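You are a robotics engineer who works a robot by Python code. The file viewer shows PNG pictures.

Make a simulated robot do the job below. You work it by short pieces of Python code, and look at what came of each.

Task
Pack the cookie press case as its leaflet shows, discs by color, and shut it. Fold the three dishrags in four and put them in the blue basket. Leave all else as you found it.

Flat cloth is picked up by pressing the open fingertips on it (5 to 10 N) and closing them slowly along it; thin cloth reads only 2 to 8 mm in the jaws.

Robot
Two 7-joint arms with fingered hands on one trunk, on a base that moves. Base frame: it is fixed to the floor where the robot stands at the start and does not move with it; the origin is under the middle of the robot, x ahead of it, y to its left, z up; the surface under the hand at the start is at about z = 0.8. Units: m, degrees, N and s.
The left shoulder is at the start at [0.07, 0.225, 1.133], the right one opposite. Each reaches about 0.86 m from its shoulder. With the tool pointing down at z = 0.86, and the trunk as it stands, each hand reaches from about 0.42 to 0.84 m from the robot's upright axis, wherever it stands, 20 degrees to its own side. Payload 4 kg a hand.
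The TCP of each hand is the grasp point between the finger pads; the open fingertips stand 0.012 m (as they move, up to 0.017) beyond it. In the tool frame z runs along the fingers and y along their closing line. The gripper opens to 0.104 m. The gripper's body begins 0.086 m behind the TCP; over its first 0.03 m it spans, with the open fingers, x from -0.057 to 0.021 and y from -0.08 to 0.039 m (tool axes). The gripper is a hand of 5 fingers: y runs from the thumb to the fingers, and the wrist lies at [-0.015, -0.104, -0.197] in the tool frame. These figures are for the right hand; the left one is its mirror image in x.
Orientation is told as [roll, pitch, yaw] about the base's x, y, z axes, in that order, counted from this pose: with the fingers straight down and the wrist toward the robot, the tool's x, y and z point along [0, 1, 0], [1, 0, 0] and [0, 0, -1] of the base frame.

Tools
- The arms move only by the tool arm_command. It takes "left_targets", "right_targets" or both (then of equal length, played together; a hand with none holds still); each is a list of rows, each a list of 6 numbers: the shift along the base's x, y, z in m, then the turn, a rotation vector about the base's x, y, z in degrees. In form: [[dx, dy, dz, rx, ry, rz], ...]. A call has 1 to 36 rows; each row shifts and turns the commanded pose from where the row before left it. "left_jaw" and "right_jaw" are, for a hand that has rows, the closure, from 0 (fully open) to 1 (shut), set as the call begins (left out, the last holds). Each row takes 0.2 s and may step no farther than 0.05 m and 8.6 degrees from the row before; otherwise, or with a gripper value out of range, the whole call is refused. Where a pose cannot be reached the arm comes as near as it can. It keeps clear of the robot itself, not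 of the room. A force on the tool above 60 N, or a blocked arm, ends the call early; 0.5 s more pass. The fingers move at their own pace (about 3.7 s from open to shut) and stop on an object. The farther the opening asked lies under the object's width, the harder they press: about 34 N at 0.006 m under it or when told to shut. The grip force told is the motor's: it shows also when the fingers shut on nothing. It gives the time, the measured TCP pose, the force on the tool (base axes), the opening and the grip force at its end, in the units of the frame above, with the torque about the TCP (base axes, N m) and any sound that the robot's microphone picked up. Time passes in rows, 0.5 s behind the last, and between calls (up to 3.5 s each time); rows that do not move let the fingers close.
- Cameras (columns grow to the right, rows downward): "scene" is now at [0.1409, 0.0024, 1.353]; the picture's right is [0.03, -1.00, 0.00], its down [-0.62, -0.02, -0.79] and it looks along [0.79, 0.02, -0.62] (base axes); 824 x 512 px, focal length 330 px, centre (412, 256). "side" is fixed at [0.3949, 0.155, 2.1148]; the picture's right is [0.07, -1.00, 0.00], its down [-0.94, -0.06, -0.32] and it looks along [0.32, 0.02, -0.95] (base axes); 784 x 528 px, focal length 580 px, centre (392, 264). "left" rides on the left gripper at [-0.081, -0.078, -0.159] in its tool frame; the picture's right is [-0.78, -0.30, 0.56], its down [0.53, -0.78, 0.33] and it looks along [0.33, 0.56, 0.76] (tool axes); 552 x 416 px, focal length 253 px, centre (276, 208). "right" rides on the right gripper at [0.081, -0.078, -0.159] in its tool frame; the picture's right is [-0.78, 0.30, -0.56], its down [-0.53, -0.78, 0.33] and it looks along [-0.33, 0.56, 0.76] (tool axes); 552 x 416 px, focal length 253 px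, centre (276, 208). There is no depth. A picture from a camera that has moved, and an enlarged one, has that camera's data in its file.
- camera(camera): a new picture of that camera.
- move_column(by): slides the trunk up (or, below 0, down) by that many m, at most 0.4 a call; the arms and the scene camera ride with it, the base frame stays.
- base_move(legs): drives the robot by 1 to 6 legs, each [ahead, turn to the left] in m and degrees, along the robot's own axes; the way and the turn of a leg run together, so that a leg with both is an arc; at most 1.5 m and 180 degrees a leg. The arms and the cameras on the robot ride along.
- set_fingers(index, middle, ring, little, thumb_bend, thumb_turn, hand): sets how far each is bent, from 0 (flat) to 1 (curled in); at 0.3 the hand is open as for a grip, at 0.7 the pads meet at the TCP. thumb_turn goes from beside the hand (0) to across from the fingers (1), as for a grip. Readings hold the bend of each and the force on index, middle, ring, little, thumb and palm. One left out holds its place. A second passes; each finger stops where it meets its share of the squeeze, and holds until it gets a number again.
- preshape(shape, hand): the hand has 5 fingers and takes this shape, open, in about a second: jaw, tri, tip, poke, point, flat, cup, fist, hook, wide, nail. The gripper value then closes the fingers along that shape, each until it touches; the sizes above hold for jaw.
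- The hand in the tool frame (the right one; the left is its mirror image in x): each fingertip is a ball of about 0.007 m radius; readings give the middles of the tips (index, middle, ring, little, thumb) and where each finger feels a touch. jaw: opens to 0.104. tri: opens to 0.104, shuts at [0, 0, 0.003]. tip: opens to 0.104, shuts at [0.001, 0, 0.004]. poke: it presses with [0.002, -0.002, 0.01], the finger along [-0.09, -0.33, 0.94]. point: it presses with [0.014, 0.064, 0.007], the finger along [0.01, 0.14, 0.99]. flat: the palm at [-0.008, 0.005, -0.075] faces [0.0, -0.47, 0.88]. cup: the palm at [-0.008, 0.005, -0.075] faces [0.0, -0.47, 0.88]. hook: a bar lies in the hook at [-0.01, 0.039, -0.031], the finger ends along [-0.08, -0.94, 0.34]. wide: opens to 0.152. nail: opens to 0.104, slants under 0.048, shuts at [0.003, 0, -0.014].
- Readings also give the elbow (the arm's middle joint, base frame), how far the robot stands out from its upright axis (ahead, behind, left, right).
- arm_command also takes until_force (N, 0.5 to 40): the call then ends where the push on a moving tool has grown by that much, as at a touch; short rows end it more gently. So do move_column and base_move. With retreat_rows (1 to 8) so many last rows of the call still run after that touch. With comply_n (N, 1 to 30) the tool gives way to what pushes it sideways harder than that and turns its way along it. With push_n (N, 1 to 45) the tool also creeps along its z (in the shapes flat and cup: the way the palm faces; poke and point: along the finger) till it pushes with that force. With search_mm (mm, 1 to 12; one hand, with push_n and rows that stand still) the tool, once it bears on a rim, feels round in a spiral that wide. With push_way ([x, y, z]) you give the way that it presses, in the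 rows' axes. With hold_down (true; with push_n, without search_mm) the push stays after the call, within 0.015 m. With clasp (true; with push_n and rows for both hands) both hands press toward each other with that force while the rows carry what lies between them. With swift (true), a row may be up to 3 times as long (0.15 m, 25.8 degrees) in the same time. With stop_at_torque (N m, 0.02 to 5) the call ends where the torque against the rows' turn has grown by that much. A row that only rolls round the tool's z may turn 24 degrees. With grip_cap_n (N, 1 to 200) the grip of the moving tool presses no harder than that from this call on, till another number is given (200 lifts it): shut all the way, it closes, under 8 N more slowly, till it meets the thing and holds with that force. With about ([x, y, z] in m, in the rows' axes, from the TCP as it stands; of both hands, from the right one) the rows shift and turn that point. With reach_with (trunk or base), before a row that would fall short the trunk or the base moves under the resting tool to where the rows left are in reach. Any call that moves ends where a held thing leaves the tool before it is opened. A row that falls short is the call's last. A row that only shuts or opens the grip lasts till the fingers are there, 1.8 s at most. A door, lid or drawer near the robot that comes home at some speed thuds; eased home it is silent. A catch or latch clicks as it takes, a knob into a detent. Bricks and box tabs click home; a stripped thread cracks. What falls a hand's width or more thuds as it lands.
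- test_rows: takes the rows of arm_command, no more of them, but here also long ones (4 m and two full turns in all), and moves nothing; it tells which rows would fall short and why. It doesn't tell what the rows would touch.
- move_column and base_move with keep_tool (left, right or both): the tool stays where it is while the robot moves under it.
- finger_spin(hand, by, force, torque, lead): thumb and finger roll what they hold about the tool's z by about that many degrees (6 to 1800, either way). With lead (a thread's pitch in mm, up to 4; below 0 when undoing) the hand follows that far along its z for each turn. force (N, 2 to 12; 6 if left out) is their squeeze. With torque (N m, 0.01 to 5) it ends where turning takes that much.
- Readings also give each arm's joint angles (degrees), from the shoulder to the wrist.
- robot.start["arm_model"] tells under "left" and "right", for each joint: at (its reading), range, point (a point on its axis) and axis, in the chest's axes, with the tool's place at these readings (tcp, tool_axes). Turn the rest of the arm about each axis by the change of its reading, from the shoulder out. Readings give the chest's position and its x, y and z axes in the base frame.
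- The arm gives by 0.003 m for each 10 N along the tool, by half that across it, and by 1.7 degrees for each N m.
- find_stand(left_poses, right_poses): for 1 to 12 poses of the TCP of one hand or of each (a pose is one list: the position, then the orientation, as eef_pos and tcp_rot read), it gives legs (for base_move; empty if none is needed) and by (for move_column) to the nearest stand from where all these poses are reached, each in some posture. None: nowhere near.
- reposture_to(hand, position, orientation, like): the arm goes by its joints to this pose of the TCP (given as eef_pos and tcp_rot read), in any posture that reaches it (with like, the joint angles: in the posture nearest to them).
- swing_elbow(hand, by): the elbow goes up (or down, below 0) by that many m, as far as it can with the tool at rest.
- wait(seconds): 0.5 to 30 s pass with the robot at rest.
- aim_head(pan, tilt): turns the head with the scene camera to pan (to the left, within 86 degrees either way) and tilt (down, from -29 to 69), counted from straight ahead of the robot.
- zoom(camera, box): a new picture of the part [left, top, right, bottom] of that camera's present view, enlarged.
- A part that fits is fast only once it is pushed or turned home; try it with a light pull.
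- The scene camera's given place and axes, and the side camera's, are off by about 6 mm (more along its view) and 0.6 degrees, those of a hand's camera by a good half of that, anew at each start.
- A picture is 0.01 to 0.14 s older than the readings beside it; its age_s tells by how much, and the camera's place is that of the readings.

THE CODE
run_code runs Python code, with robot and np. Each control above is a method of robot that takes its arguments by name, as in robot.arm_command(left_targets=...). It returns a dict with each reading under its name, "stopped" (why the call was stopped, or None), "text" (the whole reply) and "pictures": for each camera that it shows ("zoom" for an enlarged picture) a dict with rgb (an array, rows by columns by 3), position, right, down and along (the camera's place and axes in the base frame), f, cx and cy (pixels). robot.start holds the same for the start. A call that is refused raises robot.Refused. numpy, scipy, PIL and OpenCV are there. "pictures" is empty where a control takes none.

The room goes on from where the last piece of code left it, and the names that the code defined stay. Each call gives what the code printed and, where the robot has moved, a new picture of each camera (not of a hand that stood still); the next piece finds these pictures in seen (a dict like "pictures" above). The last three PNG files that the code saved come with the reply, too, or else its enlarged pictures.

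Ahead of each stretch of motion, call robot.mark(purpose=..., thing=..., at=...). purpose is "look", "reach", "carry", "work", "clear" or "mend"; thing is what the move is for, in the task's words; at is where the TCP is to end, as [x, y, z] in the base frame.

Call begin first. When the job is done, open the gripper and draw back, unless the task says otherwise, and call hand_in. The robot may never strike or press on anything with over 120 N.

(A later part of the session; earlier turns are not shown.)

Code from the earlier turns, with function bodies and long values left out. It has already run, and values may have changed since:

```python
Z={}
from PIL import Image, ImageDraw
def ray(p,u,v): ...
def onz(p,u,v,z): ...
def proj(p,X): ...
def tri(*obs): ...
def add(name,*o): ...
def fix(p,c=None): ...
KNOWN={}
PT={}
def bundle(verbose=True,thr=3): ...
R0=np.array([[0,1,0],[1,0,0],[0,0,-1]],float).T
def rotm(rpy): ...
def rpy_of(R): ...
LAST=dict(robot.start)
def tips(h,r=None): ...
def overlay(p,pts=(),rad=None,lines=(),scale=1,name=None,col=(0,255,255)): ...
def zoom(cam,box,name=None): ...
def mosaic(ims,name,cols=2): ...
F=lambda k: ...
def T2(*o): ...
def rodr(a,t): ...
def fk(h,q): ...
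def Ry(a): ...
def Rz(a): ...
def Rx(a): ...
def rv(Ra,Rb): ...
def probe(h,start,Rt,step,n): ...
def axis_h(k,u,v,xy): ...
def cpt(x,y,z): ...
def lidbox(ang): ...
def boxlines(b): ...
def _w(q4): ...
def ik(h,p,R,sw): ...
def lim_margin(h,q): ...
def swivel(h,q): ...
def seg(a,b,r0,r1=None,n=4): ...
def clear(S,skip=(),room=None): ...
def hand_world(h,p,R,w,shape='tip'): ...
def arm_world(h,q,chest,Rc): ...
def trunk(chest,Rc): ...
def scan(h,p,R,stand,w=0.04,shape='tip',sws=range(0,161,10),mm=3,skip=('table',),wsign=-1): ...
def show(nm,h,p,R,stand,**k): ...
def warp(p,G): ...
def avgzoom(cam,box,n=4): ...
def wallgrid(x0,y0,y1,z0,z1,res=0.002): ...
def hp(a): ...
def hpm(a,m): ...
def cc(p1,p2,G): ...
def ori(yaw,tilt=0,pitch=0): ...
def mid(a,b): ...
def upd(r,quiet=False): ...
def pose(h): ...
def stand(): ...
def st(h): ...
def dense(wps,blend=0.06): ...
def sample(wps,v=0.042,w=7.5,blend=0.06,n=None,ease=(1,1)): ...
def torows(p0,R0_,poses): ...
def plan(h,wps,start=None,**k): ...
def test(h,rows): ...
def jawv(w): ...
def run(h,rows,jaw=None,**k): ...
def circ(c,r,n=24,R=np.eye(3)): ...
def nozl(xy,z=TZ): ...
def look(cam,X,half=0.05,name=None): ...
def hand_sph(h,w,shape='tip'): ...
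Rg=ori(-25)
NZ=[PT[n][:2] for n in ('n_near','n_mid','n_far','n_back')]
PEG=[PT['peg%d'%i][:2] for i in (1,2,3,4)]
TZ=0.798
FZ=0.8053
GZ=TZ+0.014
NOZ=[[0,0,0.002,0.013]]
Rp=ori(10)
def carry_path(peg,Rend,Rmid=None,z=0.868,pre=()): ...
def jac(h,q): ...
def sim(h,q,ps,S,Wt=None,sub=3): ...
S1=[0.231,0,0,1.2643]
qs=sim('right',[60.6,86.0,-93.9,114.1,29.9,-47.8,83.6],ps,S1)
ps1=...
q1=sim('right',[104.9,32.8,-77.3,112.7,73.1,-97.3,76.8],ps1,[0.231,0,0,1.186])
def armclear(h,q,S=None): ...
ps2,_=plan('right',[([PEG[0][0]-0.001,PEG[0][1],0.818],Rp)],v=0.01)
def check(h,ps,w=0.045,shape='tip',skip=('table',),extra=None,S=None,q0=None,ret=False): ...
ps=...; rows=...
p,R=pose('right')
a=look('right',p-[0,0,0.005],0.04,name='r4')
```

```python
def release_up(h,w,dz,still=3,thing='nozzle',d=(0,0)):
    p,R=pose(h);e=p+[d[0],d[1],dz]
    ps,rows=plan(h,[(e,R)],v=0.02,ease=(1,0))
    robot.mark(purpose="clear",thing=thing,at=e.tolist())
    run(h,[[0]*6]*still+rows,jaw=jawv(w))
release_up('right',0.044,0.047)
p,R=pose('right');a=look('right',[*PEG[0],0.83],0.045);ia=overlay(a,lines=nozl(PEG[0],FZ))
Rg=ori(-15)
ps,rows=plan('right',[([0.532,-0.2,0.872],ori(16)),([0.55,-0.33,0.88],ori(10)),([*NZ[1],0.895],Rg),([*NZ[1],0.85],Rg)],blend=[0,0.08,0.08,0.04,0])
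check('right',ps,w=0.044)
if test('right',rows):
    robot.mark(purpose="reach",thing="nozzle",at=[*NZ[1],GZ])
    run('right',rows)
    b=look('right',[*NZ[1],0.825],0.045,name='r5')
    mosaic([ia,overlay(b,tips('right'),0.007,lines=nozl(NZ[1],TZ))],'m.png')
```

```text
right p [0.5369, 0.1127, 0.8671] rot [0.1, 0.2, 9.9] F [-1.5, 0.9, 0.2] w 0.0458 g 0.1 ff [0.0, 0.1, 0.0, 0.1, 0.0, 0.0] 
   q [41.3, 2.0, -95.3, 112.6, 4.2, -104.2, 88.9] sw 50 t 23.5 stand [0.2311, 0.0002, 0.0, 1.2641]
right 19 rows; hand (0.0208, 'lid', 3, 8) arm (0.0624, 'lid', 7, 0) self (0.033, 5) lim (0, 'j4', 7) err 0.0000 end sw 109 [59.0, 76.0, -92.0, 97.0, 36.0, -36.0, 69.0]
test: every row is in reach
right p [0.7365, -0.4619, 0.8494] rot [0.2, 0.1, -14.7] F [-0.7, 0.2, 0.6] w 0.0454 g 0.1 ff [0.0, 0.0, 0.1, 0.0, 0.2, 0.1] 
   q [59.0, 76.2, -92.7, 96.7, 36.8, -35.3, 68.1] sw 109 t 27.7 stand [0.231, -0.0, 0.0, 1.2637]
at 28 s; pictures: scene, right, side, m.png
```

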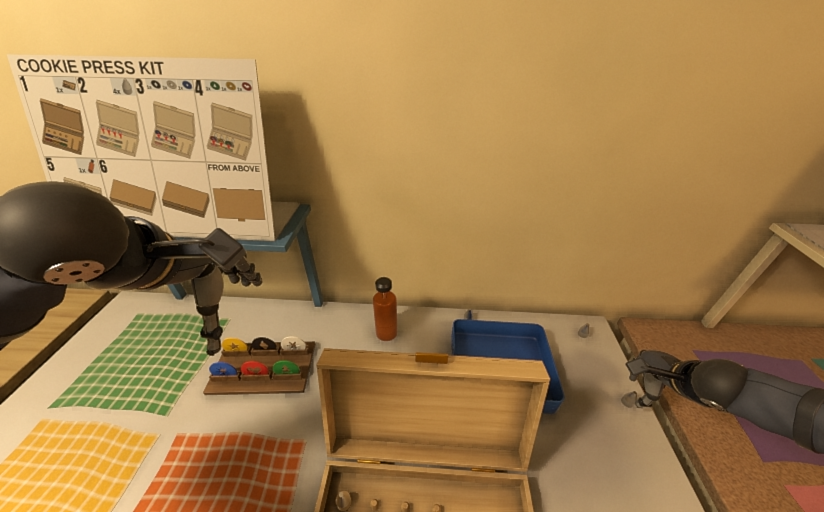

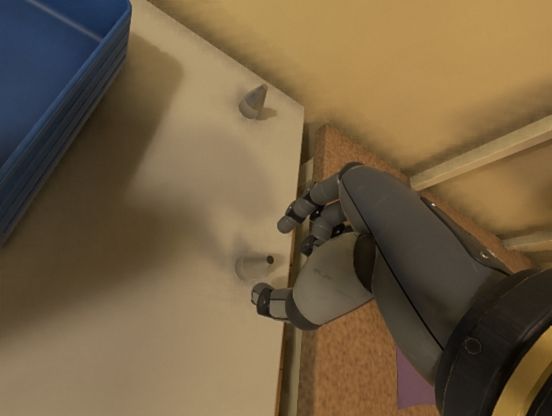

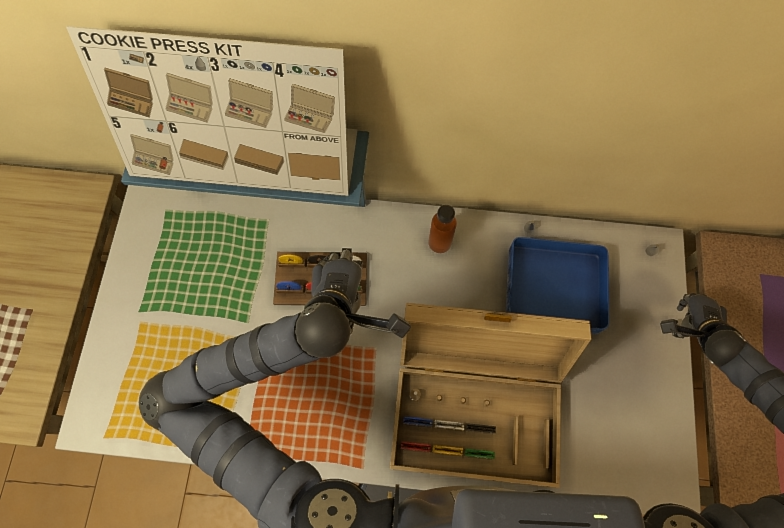

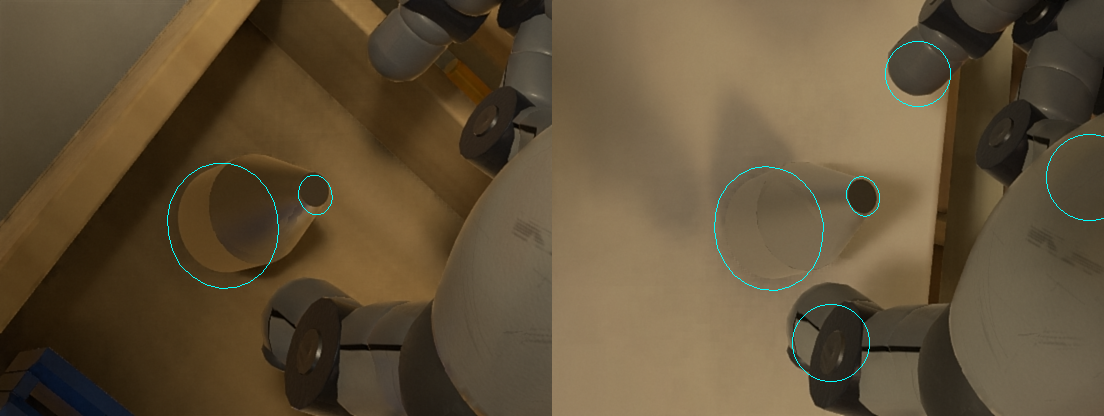

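```python
def nozl(xy,z=None): z=TZ if z is None else z;return [circ([*xy,z],0.013),circ([*xy,z+0.0413],0.0035)]
def grab_noz(xy,Rg,pre=()):
    g=np.array([*xy,GZ])-0.001*Rg[:,1]
    ps,rows=plan('right',list(pre)+[(g,Rg)],v=0.015)
    run('right',rows)
    run('right',[[0]*6]*4,jaw=1.0,grip_cap_n=12)
    print(LAST['right_touch'])
    return 0.017<LAST['right_width']<0.026
def put_noz(peg,Rp):
    t=np.array([*peg,0])-0.001*Rp[:,1]*[1,1,0]
    ps,rows=plan('right',[(t+[0,0,0.842],Rp),(t+[0,0,0.8175],Rp)],v=0.006,blend=0.003)
    run('right',rows,until_force=5)
    return pose('right')[0][2]<0.823
if grab_noz(NZ[1],Rg):
    ps,rows=plan('right',carry_path(PEG[1],Rp,z=0.864,pre=[([NZ[1][0]-0.005,NZ[1][1]+0.003,0.88],Rg)]),blend=0.07)
    check('right',ps,w=0.025,extra=NOZ)
    if test('right',rows):
        robot.mark(purpose="carry",thing="nozzle",at=[*PEG[1],FZ+0.014])
        run('right',rows);p,R=pose('right')
        a=look('right',p-[0,0,0.012],0.045)
        overlay(a,lines=nozl(p[:2],p[2]-0.014)+[circ([*g,0.8207],0.004) for g in PEG],name='m.png',scale=1.4)
```

```text
right p [0.7369, -0.462, 0.8123] rot [-0.3, -0.1, -15.3] F [-0.1, 1.7, -1.5] w 0.0454 g 0.0 ff [0.1, 0.2, 0.0, 0.0, 0.0, 0.0] 
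   q [54.3, 72.4, -92.3, 92.1, 30.2, -33.1, 74.2] sw 111 t 29.2 stand [0.2311, -0.0, 0.0, 1.2637]
right p [0.7368, -0.4618, 0.8121] rot [-0.3, -0.1, -15.3] F [-0.8, 1.7, -1.4] w 0.0214 g 12.1 ff [10.3, 0.0, 0.0, 0.1, 10.2, 0.1] 
   q [54.3, 72.4, -92.3, 92.2, 30.1, -33.1, 74.2] sw 111 t 31.7 stand [0.2311, -0.0001, 0.0, 1.2637]
[[0.0018, 0.0098, 0.003], None, None, None, [-0.0002, -0.0134, 0.0019]]
right 18 rows; hand (0.0142, 'cR', 48, 10) arm (0.0825, 'lid', 9, 17) self (0.0323, 17) lim (2, 'j4', 10) err 0.0000 end sw 50 [39.0, 11.0, -96.0, 120.0, 1.0, -103.0, 88.0]
test: every row is in reach
right p [0.5345, 0.0617, 0.8579] rot [0.1, -0.2, 10.1] F [0.2, 1.8, -2.2] w 0.0211 g 11.6 ff [10.3, 0.1, 0.0, 0.0, 10.2, 0.1] 
   q [40.2, 11.3, -96.6, 120.2, 1.5, -102.5, 89.0] sw 51 t 35.8 stand [0.2312, 0.0004, 0.0, 1.2644]
at 36 s; pictures: scene, right, side, m.png
```

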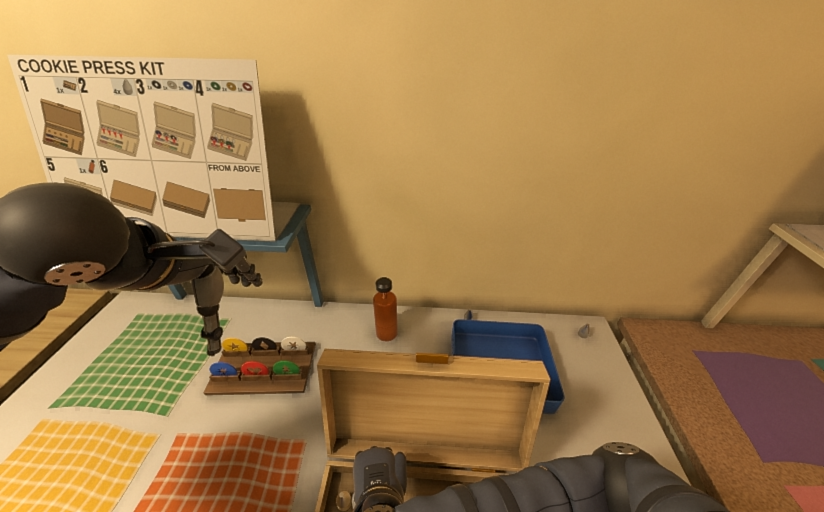

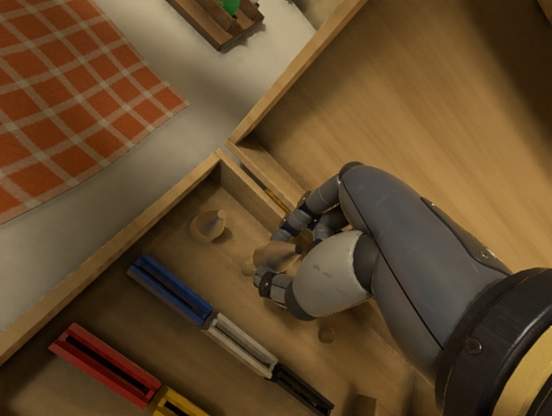

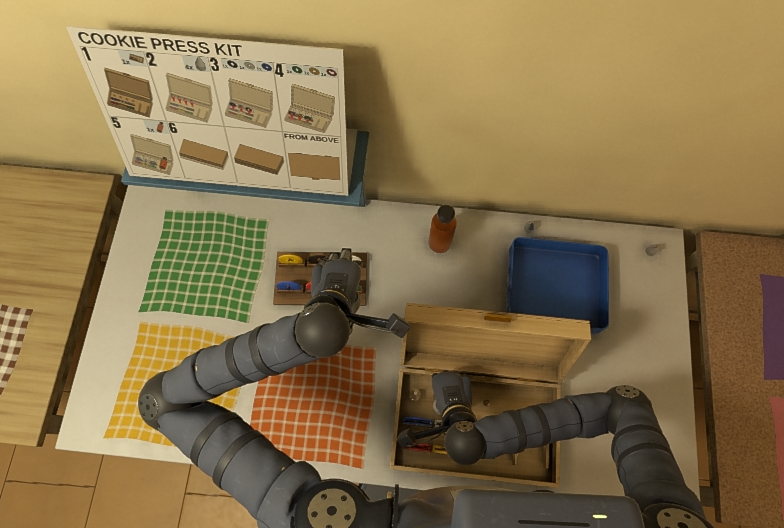

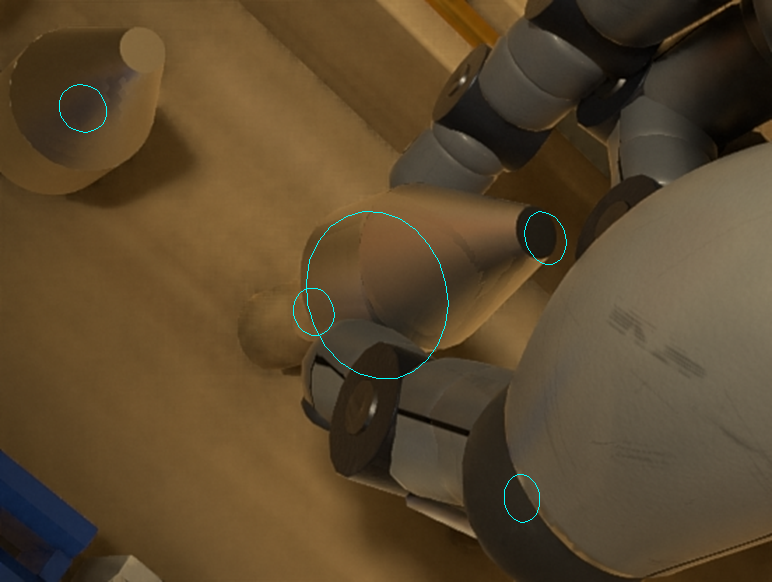

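```python
def held_off(h):
    t=LAST.get(h+'_touch')
    if t and t[0] and t[4]: return (np.array(t[0])+np.array(t[4]))/2
    return np.zeros(3)
def put_noz(peg,Rp):
    o=held_off('right')*[1,1,0];print('off',o)
    t=np.array([*peg,0])-(Rp@o)*[1,1,0]
    ps,rows=plan('right',[(t+[0,0,0.842],Rp),(t+[0,0,0.8175],Rp)],v=0.006,blend=0.003)
    run('right',rows,until_force=5)
    return pose('right')[0][2]<0.823
if put_noz(PEG[1],Rp):
    release_up('right',0.044,0.044)
    a=look('right',[*PEG[1],0.83],0.045);ia=overlay(a,lines=nozl(PEG[1],FZ))
    Rg=ori(-15)
    ps,rows=plan('right',[([0.535,-0.2,0.868],ori(18)),([0.56,-0.34,0.885],ori(10)),([0.75,-0.43,0.905],ori(-8)),([*NZ[2],0.895],Rg),([*NZ[2],0.85],Rg)],blend=[0,0.08,0.08,0.1,0.04,0])
    check('right',ps,w=0.044)
    if test('right',rows):
        robot.mark(purpose="reach",thing="nozzle",at=[*NZ[2],GZ])
        run('right',rows)
        b=look('right',[*NZ[2],0.825],0.045,name='r6')
        mosaic([ia,overlay(b,tips('right'),0.007,lines=nozl(NZ[2],TZ))],'m.png')
```

```text
off [ 0.0022 -0.0025  0.    ]
STOPPED: stopped in row 8 (right hand): the force on the tool changed by as much as was asked; the commanded pose now lies on the row's line, as far along as the tool got
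right p [0.5391, 0.0595, 0.8314] rot [0.2, 0.3, 10.0] F [-0.6, 1.5, 0.3] w 0.0214 g 11.9 ff [10.4, 0.0, 0.0, 0.0, 10.5, 0.0] 
   q [38.6, 12.6, -97.2, 116.6, 0.0, -97.6, 89.1] sw 51 t 37.9 stand [0.2312, 0.0002, 0.0, 1.2644]
at 38 s; pictures: scene, right, side
```

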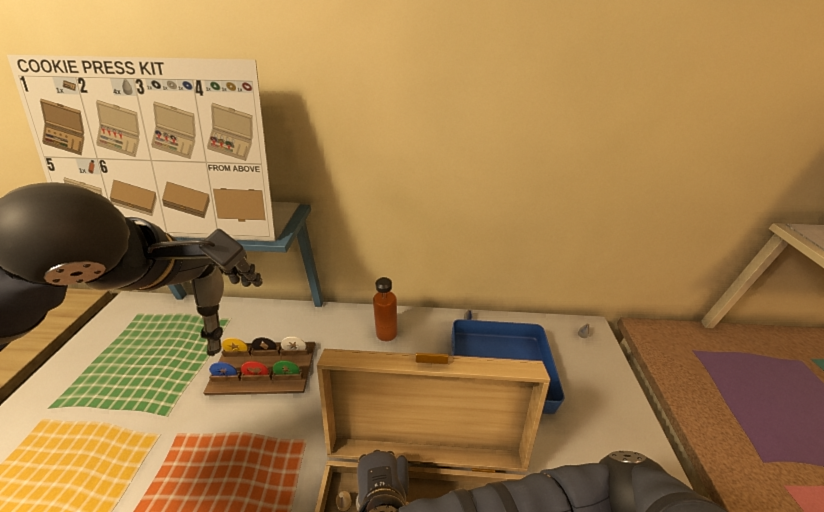

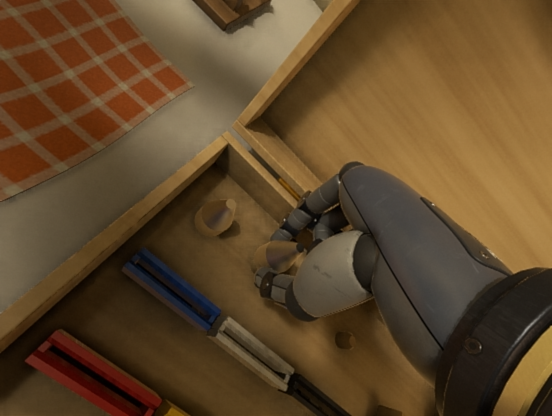

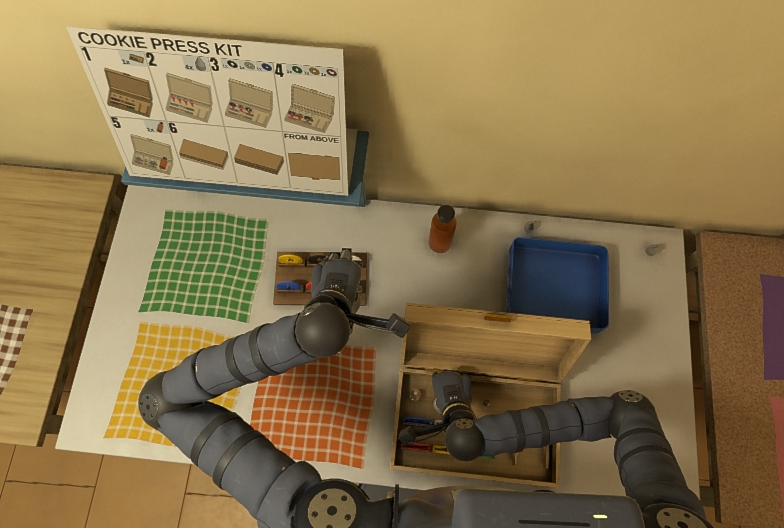

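```python
p,R=pose('right');print(LAST['right_touch'],LAST['right_fingertips'],LAST['right_ft_torque'])
a=look('right',p-[0,0,0.005],0.035)
i1=overlay(a,lines=nozl(PEG[1],p[2]-0.0145)+[circ([*PEG[1],FZ],0.0077)],scale=1.4)
b=look('right',[*PEG[2],0.81],0.035);i2=overlay(b,lines=[circ([*PEG[2],FZ],0.0077),circ([*PEG[2],0.8207],0.004)],scale=1.4)
mosaic([i1,i2],'m.png')
```

```text
[[0.0022, 0.0105, 0.0031], None, None, None, [0.0012, -0.0139, 0.0028]] [[0.0009, 0.0145, 0.003], [-0.0079, -0.0017, -0.059], [-0.0246, -0.0038, -0.066], [-0.0365, -0.0065, -0.0698], [0.0026, -0.0188, 0.0022]] [-0.19, -0.11, -0.23]
at 38 s; pictures: m.png
```

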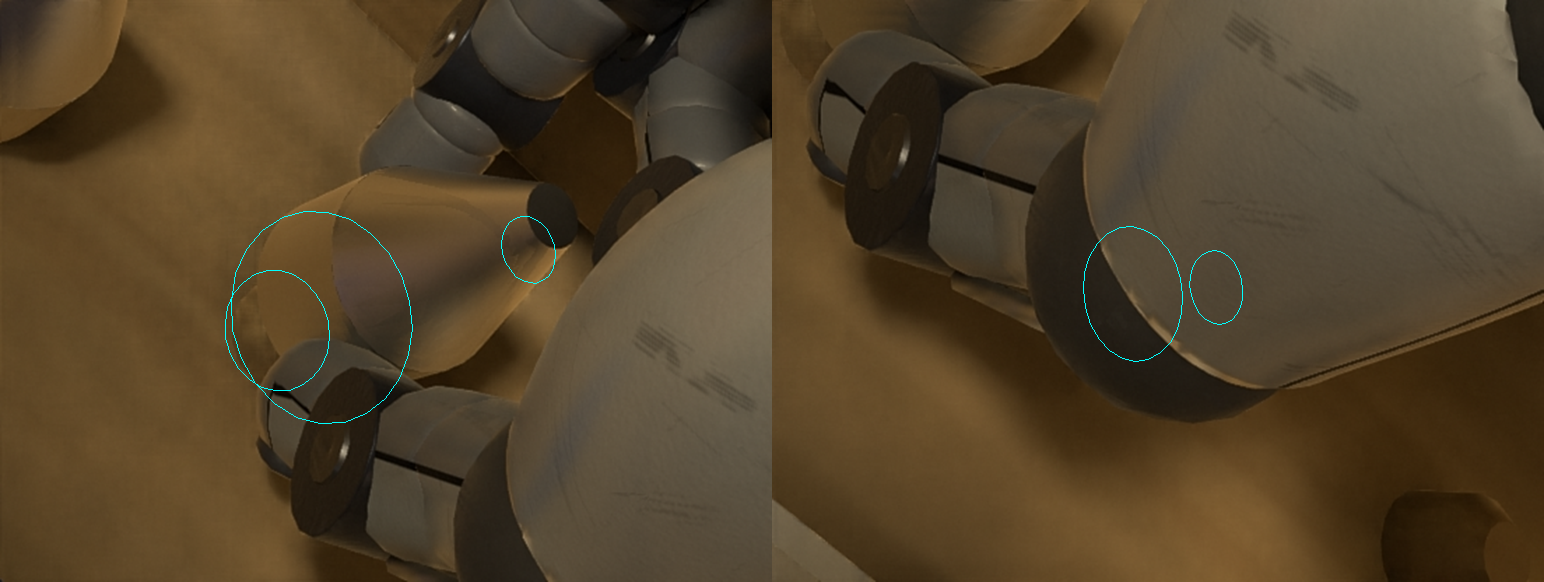

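```python
t=np.array([0.5345,0.0611,0])
robot.mark(purpose="carry",thing="nozzle",at=[*PEG[1],FZ+0.014])
ps,rows=plan('right',[(t+[0,0,0.832],Rp),(t+[0,0,0.8175],Rp)],v=0.004,blend=0.002)
run('right',rows,until_force=5)
p,R=pose('right')
a=look('right',p-[0,0,0.005],0.035,name='r7')
i1=overlay(a,tips('right')[[0,4]],0.007,lines=nozl(PEG[1],FZ))
TL=tips('left')
b=look('left',TL[1],0.03,name='l7');c=look('scene',TL[1],0.03,name='s7')
mosaic([i1,overlay(b,TL,0.007),overlay(c,TL,0.007),overlay(Z['r5'],lines=[])],'m.png')
```

```text
STOPPED: stopped in row 7 (right hand): the force on the tool changed by as much as was asked; the commanded pose now lies on the row's line, as far along as the tool got
right p [0.5348, 0.0612, 0.8198] rot [-0.3, -0.2, 10.0] F [-0.2, 0.6, 0.4] w 0.0214 g 12.2 ff [12.0, 0.0, 0.0, 0.0, 10.8, 0.0] 
   q [37.5, 12.1, -98.4, 114.8, -2.0, -97.1, 89.6] sw 50 t 40.2 stand [0.2309, 0.0001, 0.0, 1.2644]
at 40 s; pictures: scene, right, side, m.png
```

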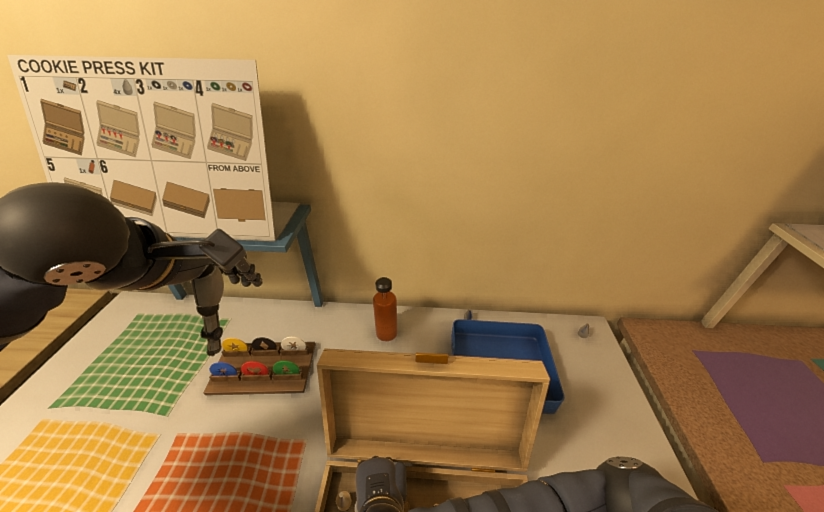

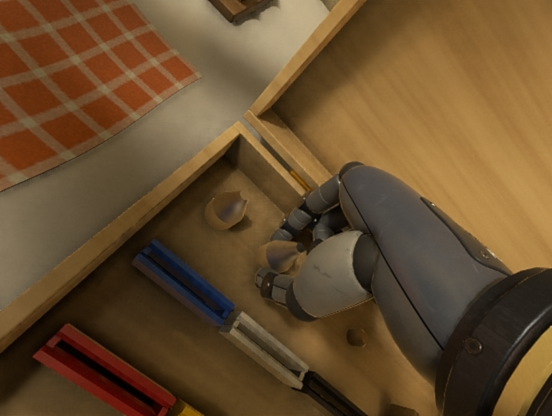

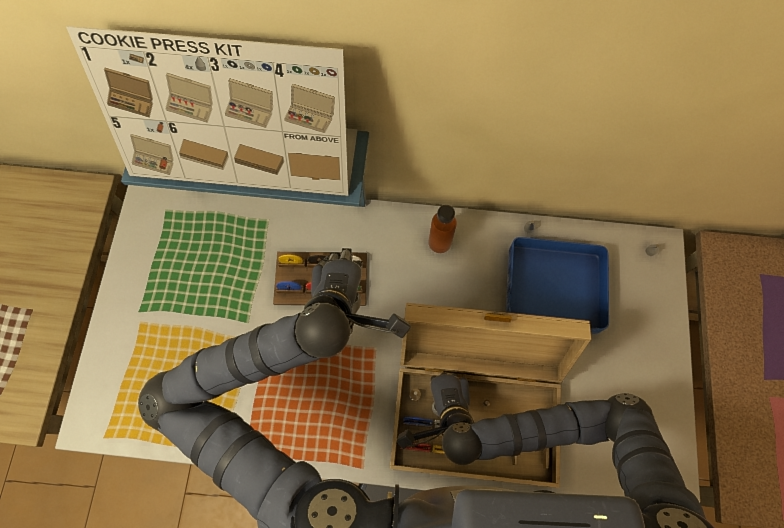

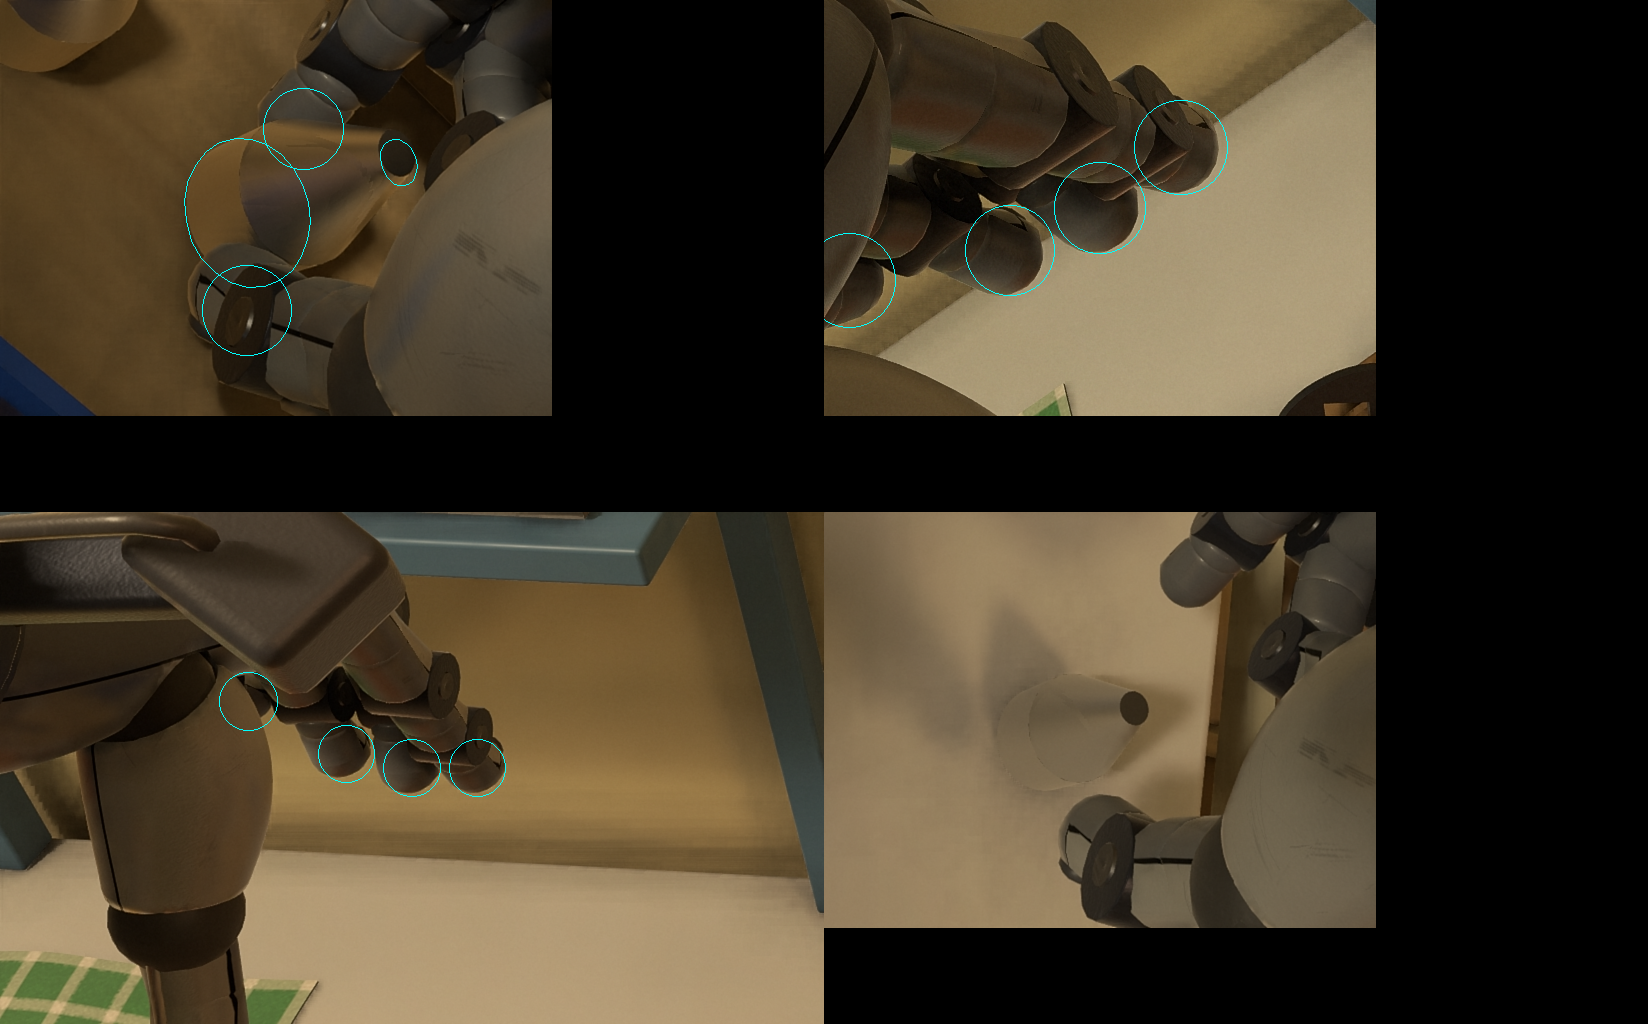

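```python
for n,i,a_,b_ in (('Li',0,(1176-824,150),(478,253)),('Lm',1,(1094-824,210),(410,253)),('Lr',2,(1000-824,251),(342,238))):
    KNOWN[n]=(TL[i],0.0007);add(n,('l7',*a_),('s7',*b_))
KNOWN['Ri']=(np.array([0.7365,-0.4619,0.8494])+rotm([0.2,0.1,-14.7])@np.array([0.0001,0.0297,0.0043]),0.001);add('Ri',('r5',1190-824,578-512))
add('n_mid',('r5',1134-824,708-512))
bundle(False)
for n in ('n_near','n_mid','n_far','n_back','peg1','peg2','peg3','peg4','orFL','tabBR'): print(n,PT[n])
NZ=[PT[n][:2] for n in ('n_near','n_mid','n_far','n_back')];PEG=[PT['peg%d'%i][:2] for i in (1,2,3,4)]
release_up('right',0.044,0.044)
a=look('right',[*PEG[1],0.83],0.045);ia=overlay(a,lines=nozl(PEG[1],FZ))
Rg=ori(-15)
ps,rows=plan('right',[([0.537,-0.2,0.866],ori(18)),([0.56,-0.34,0.885],ori(10)),([0.75,-0.43,0.905],ori(-8)),([*NZ[2],0.895],Rg),([*NZ[2],0.85],Rg)],blend=[0,0.08,0.08,0.1,0.04,0])
check('right',ps,w=0.044)
if test('right',rows):
    robot.mark(purpose="reach",thing="nozzle",at=[*NZ[2],GZ])
    run('right',rows)
    b=look('right',[*NZ[2],0.825],0.045,name='r6')
    mosaic([ia,overlay(b,tips('right'),0.007,lines=nozl(NZ[2],TZ))],'m.png')
```

```text
rms 0.4897129335709534
scene [ 0.0026  0.0032 -0.0084 -0.4183  0.2731 -0.5024]
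side [-0.0005  0.0021  0.0014  0.0592  0.0164 -0.0454]
left [ 0.0022 -0.0001 -0.0049  0.3246 -0.0384  0.1158]
right [-0.0024 -0.0022 -0.0003 -0.092  -0.1869  0.1128]
n_near [ 0.6732 -0.4554  0.839 ]
n_mid [ 0.7363 -0.4622  0.839 ]
n_far [ 0.9176 -0.4341  0.8389]
n_back [ 0.9575 -0.1409  0.839 ]
peg1 [0.5371 0.1125 0.8202]
peg2 [0.5355 0.0606 0.8201]
peg3 [0.5335 0.0086 0.8203]
peg4 [ 0.5319 -0.0434  0.8202]
orFL [0.3803 0.4748 0.7979]
tabBR [ 0.9819 -0.5191  0.7977]
right p [0.5345, 0.061, 0.8634] rot [-0.3, -0.2, 10.1] F [0.1, 1.5, -1.4] w 0.0429 g 0.1 ff [0.0, 0.0, 0.0, 0.1, 0.0, 0.1] 
   q [38.9, 11.1, -94.8, 120.8, 0.7, -103.8, 86.8] sw 49 t 42.9 stand [0.231, 0.0003, 0.0, 1.2644]
right 21 rows; hand (0.0171, 'lid', 0, 6) arm (0.09, 'lid', 9, 0) self (0.031, 0) lim (2, 'j4', 6) err 0.0000 end sw 95 [65.0, 45.0, -85.0, 53.0, 60.0, -37.0, 39.0]
test: every row is in reach
right p [0.9179, -0.4339, 0.8504] rot [0.2, -0.1, -14.9] F [-0.3, 1.6, -0.5] w 0.0429 g 0.0 ff [0.0, 0.1, 0.1, 0.0, 0.1, 0.0] 
   q [64.9, 45.3, -85.4, 53.4, 59.9, -36.4, 38.7] sw 95 t 47.5 stand [0.231, -0.0001, 0.0, 1.2646]
at 47 s; pictures: scene, right, side, m.png
```

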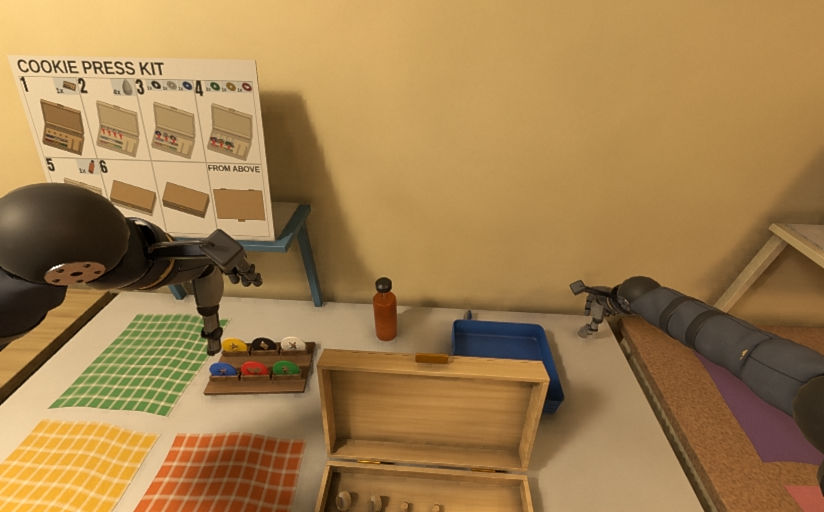

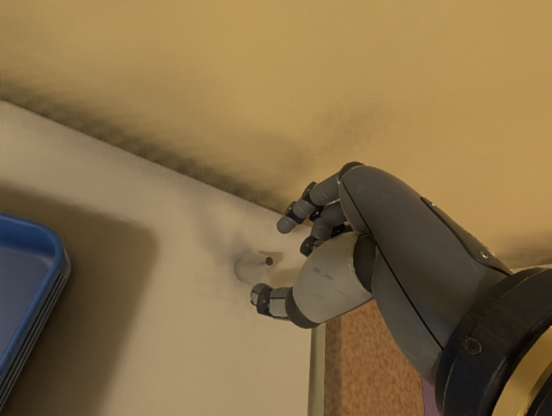

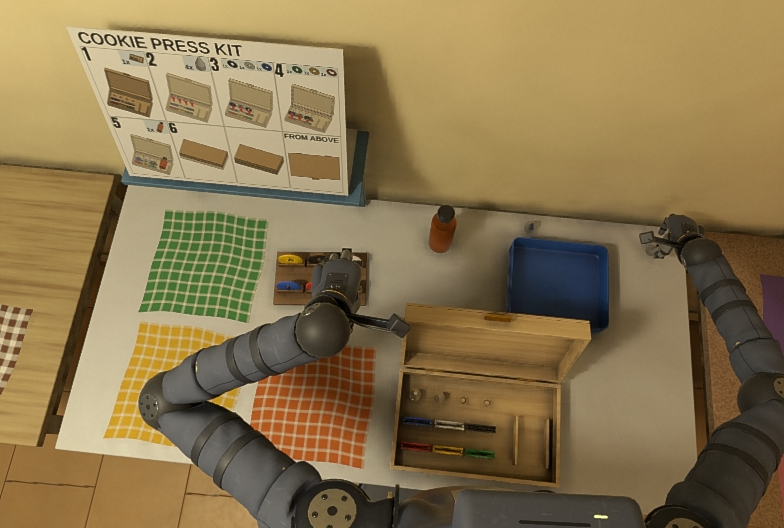

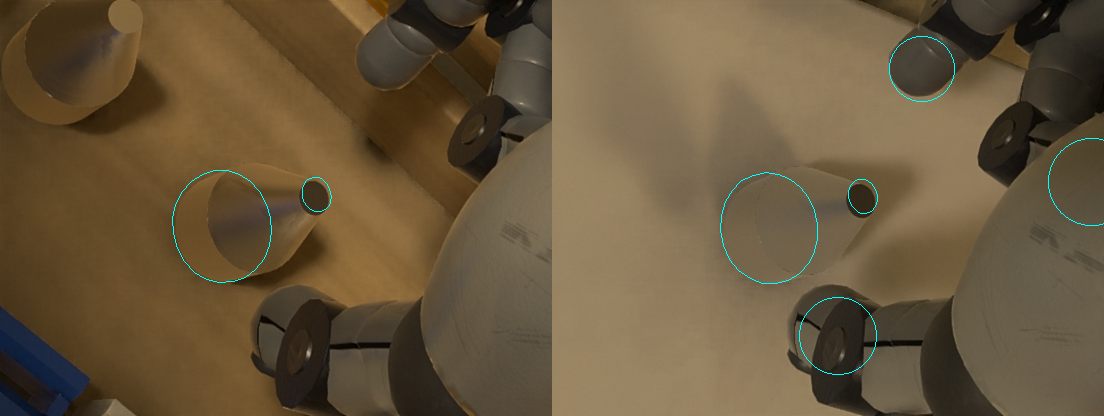

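```python
if grab_noz(NZ[2],Rg):
    ps,rows=plan('right',carry_path(PEG[2],Rp,z=0.864,pre=[([NZ[2][0]-0.005,NZ[2][1],0.875],Rg),([0.72,-0.42,0.885],ori(0))]),blend=[0,0.05,0.1,0.07,0.07,0])
    check('right',ps,w=0.025,extra=NOZ)
    if test('right',rows):
        robot.mark(purpose="carry",thing="nozzle",at=[*PEG[2],FZ+0.014])
        run('right',rows);p,R=pose('right')
        a=look('right',p-[0,0,0.005],0.035)
        overlay(a,lines=nozl(p[:2],p[2]-0.0145)+[circ([*g,0.8202],0.004) for g in PEG],name='m.png',scale=1.4)
```

```text
right p [0.9165, -0.4338, 0.8124] rot [0.1, 0.3, -15.4] F [-1.1, 1.1, 1.2] w 0.0432 g 0.2 ff [1.9, 0.1, 0.0, 0.0, 0.1, 0.1] 
   q [61.5, 41.3, -84.8, 46.3, 60.7, -32.5, 36.7] sw 95 t 49.3 stand [0.2309, 0.0002, 0.0, 1.2646]
right p [0.9161, -0.4343, 0.8126] rot [0.1, 0.2, -15.4] F [-0.8, 1.0, 2.1] w 0.0166 g 12.1 ff [14.9, 0.1, 0.0, 0.0, 11.8, 0.1] 
   q [61.5, 41.3, -84.8, 46.3, 60.7, -32.5, 36.8] sw 95 t 51.6 stand [0.2307, 0.0002, 0.0, 1.2646]
[[0.0009, 0.0128, 0.006], None, None, None, [0.0003, -0.0124, 0.003]]
at 52 s; pictures: scene, right, side
```

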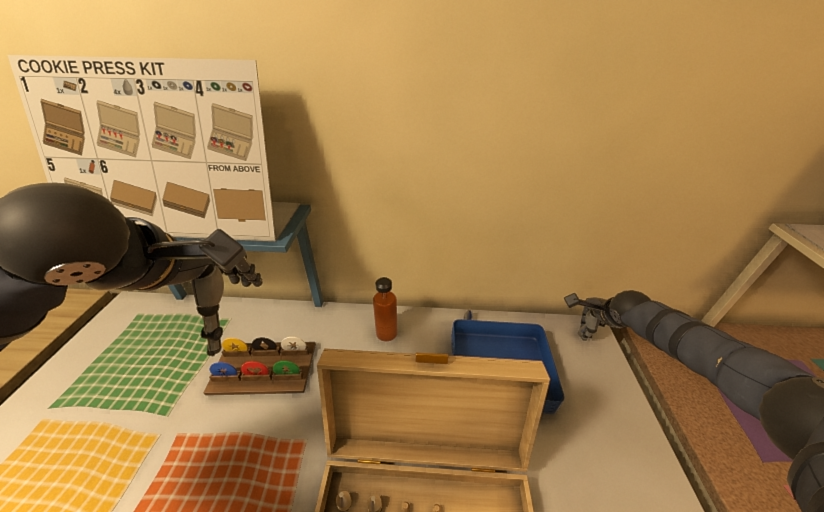

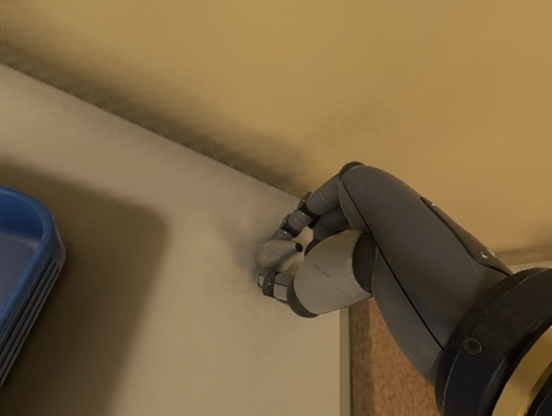

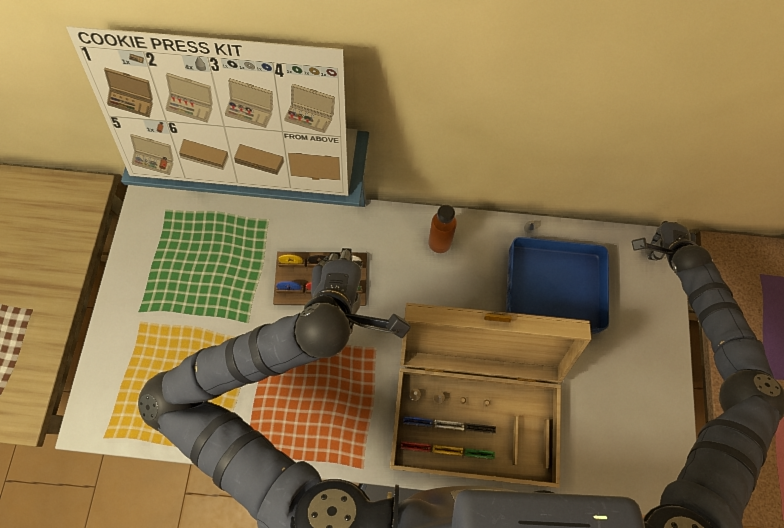

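```python
p,R=pose('right');print(LAST['right_fingertips'],LAST['right_bend'])
a=look('right',p-[0,0,0.005],0.035)
overlay(a,tips('right')[[0,4]],0.007,lines=nozl(p[:2],0.7985),name='m.png',scale=1.4)
```

```text
[[0.0001, 0.0154, 0.0039], [-0.0078, -0.0028, -0.0562], [-0.0253, -0.0068, -0.0637], [-0.0362, -0.007, -0.0687], [-0.0005, -0.0174, 0.0029]] [0.63, 0.99, 1.0, 1.0, 0.63, 1.0]
at 52 s; pictures: m.png
```

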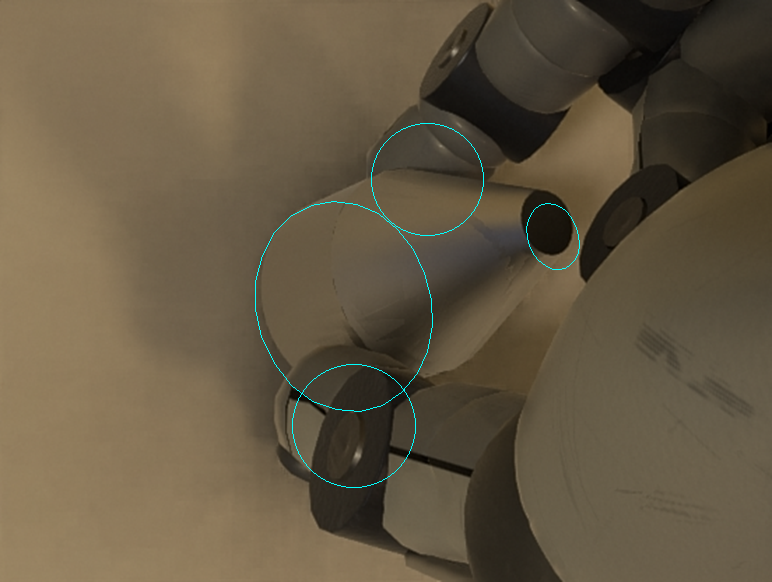

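```python
ps,rows=plan('right',carry_path(PEG[2],Rp,z=0.864,pre=[([NZ[2][0]-0.005,NZ[2][1],0.875],Rg),([0.72,-0.42,0.885],ori(0))]),blend=[0,0.05,0.1,0.07,0.07,0])
check('right',ps,w=0.025,extra=NOZ)
if test('right',rows):
    robot.mark(purpose="carry",thing="nozzle",at=[*PEG[2],FZ+0.014])
    run('right',rows);p,R=pose('right')
    a=look('right',p-[0,0,0.005],0.035)
    overlay(a,lines=nozl(p[:2],p[2]-0.0141)+[circ([*g,0.8202],0.004) for g in PEG],name='m.png',scale=1.4)
```

```text
right 20 rows; hand (0.0146, 'cR', 48, 13) arm (0.1135, 'lid', 11, 19) self (0.0301, 19) lim (2, 'j4', 13) err 0.0000 end sw 50 [37.0, 21.0, -94.0, 128.0, -2.0, -100.0, 86.0]
test: every row is in reach
right p [0.533, 0.0088, 0.857] rot [-0.2, 0.1, 10.3] F [-0.6, 1.7, -0.8] w 0.0166 g 12.1 ff [11.8, 0.0, 0.0, 0.0, 11.9, 0.0] 
   q [37.9, 21.3, -95.1, 127.5, -0.9, -100.2, 86.1] sw 51 t 56.4 stand [0.231, 0.0002, 0.0, 1.2645]
at 56 s; pictures: scene, right, side, m.png
```

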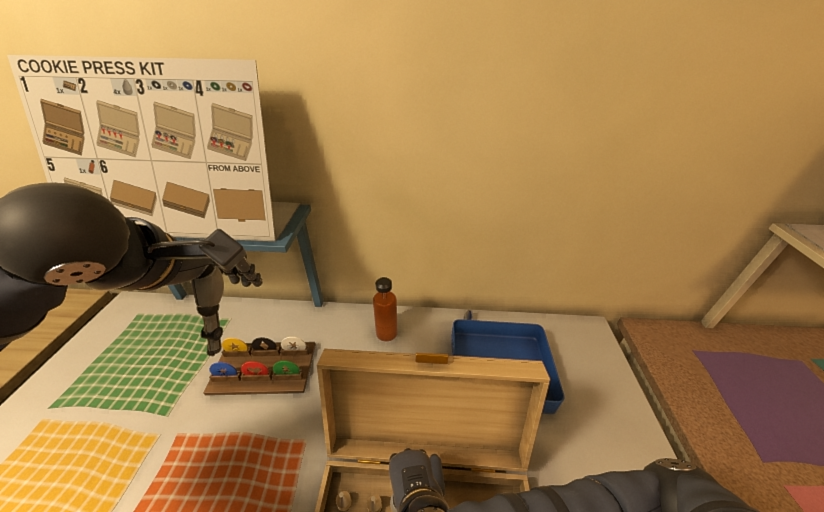

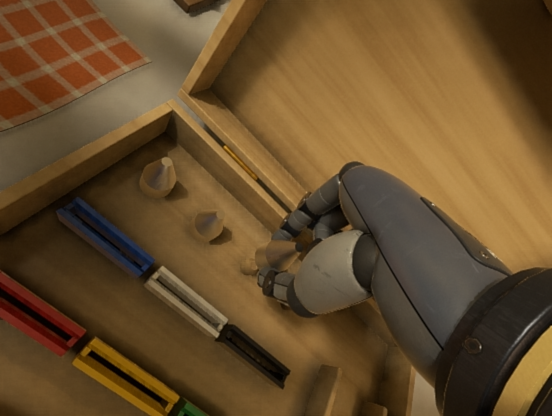

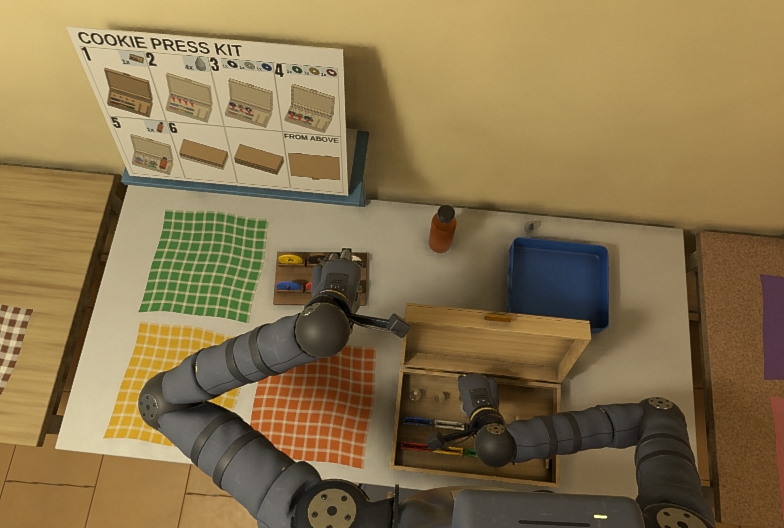

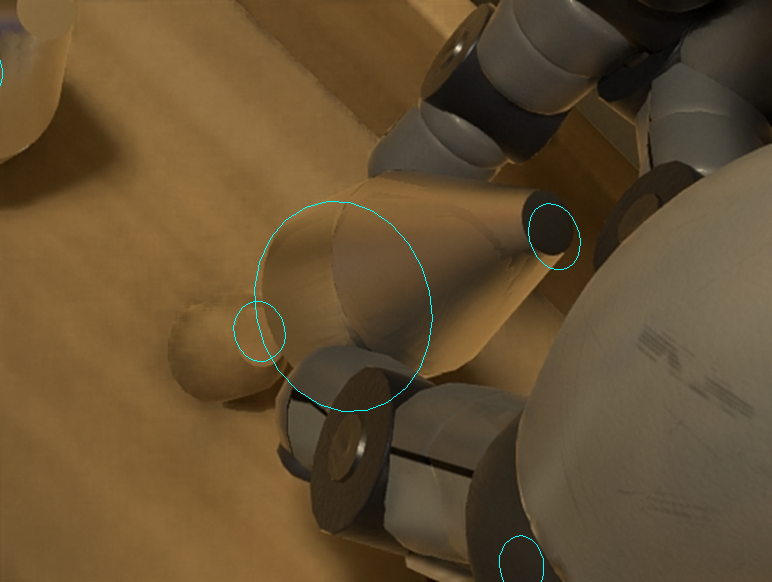

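```python
def put_noz(peg,Rp,d=(-0.0018,-0.0004),zend=0.8175):
    t=np.array([peg[0]+d[0],peg[1]+d[1],0])
    ps,rows=plan('right',[(t+[0,0,0.842],Rp),(t+[0,0,zend],Rp)],v=0.006,blend=0.003)
    run('right',rows,until_force=5)
    return pose('right')[0][2]<zend+0.0055
def ov_sph(p,S,scale=1):
    q=fix(p);im=overlay(p,scale=scale);d=ImageDraw.Draw(im)
    for s in S:
        z=(s[:3]-q['position'])@q['along']
        if z<0.03: continue
        u,v=proj(q,s[:3])*scale;rr=scale*s[3]*q['f']/z;d.ellipse([u-rr,v-rr,u+rr,v+rr],outline=(0,255,255))
    return im
if put_noz(PEG[2],Rp):
    release_up('right',0.042,0.044)
    a=look('right',[*PEG[2],0.83],0.045);ia=overlay(a,lines=nozl(PEG[2],FZ))
    p,R=pose('right');H=hand_world('right',p,R,LAST['right_width'])
    b=zoom('right',[200,130,480,340]);c=look('side',p+[0,0,0.08],0.08)
    H0=hand_world('right',np.array([0.6765,-0.4559,0.8645]),ori(-25),0.046)
    mosaic([ia,ov_sph(b,H),ov_sph(c,H),ov_sph(Z['s2'],H0)],'m.png')
```

```text
STOPPED: stopped in row 9 (right hand): the force on the tool changed by as much as was asked; the commanded pose now lies on the row's line, as far along as the tool got
right p [0.5318, 0.0087, 0.8206] rot [-0.1, -0.1, 9.8] F [-0.7, 2.0, 1.4] w 0.0166 g 11.7 ff [13.1, 0.0, 0.0, 0.0, 12.1, 0.0] 
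   q [35.6, 22.0, -97.5, 122.3, -4.6, -94.7, 88.3] sw 51 t 59.0 stand [0.2309, 0.0001, 0.0, 1.2651]
right p [0.5316, 0.0088, 0.865] rot [0.0, 0.0, 9.9] F [0.1, 0.3, 0.0] w 0.0419 g 0.0 ff [0.0, 0.0, 0.0, 0.1, 0.0, 0.0] 
   q [37.1, 21.1, -93.9, 128.6, -1.3, -101.7, 85.4] sw 50 t 61.7 stand [0.2311, 0.0002, 0.0, 1.2652]
at 62 s; pictures: scene, right, side, m.png
```

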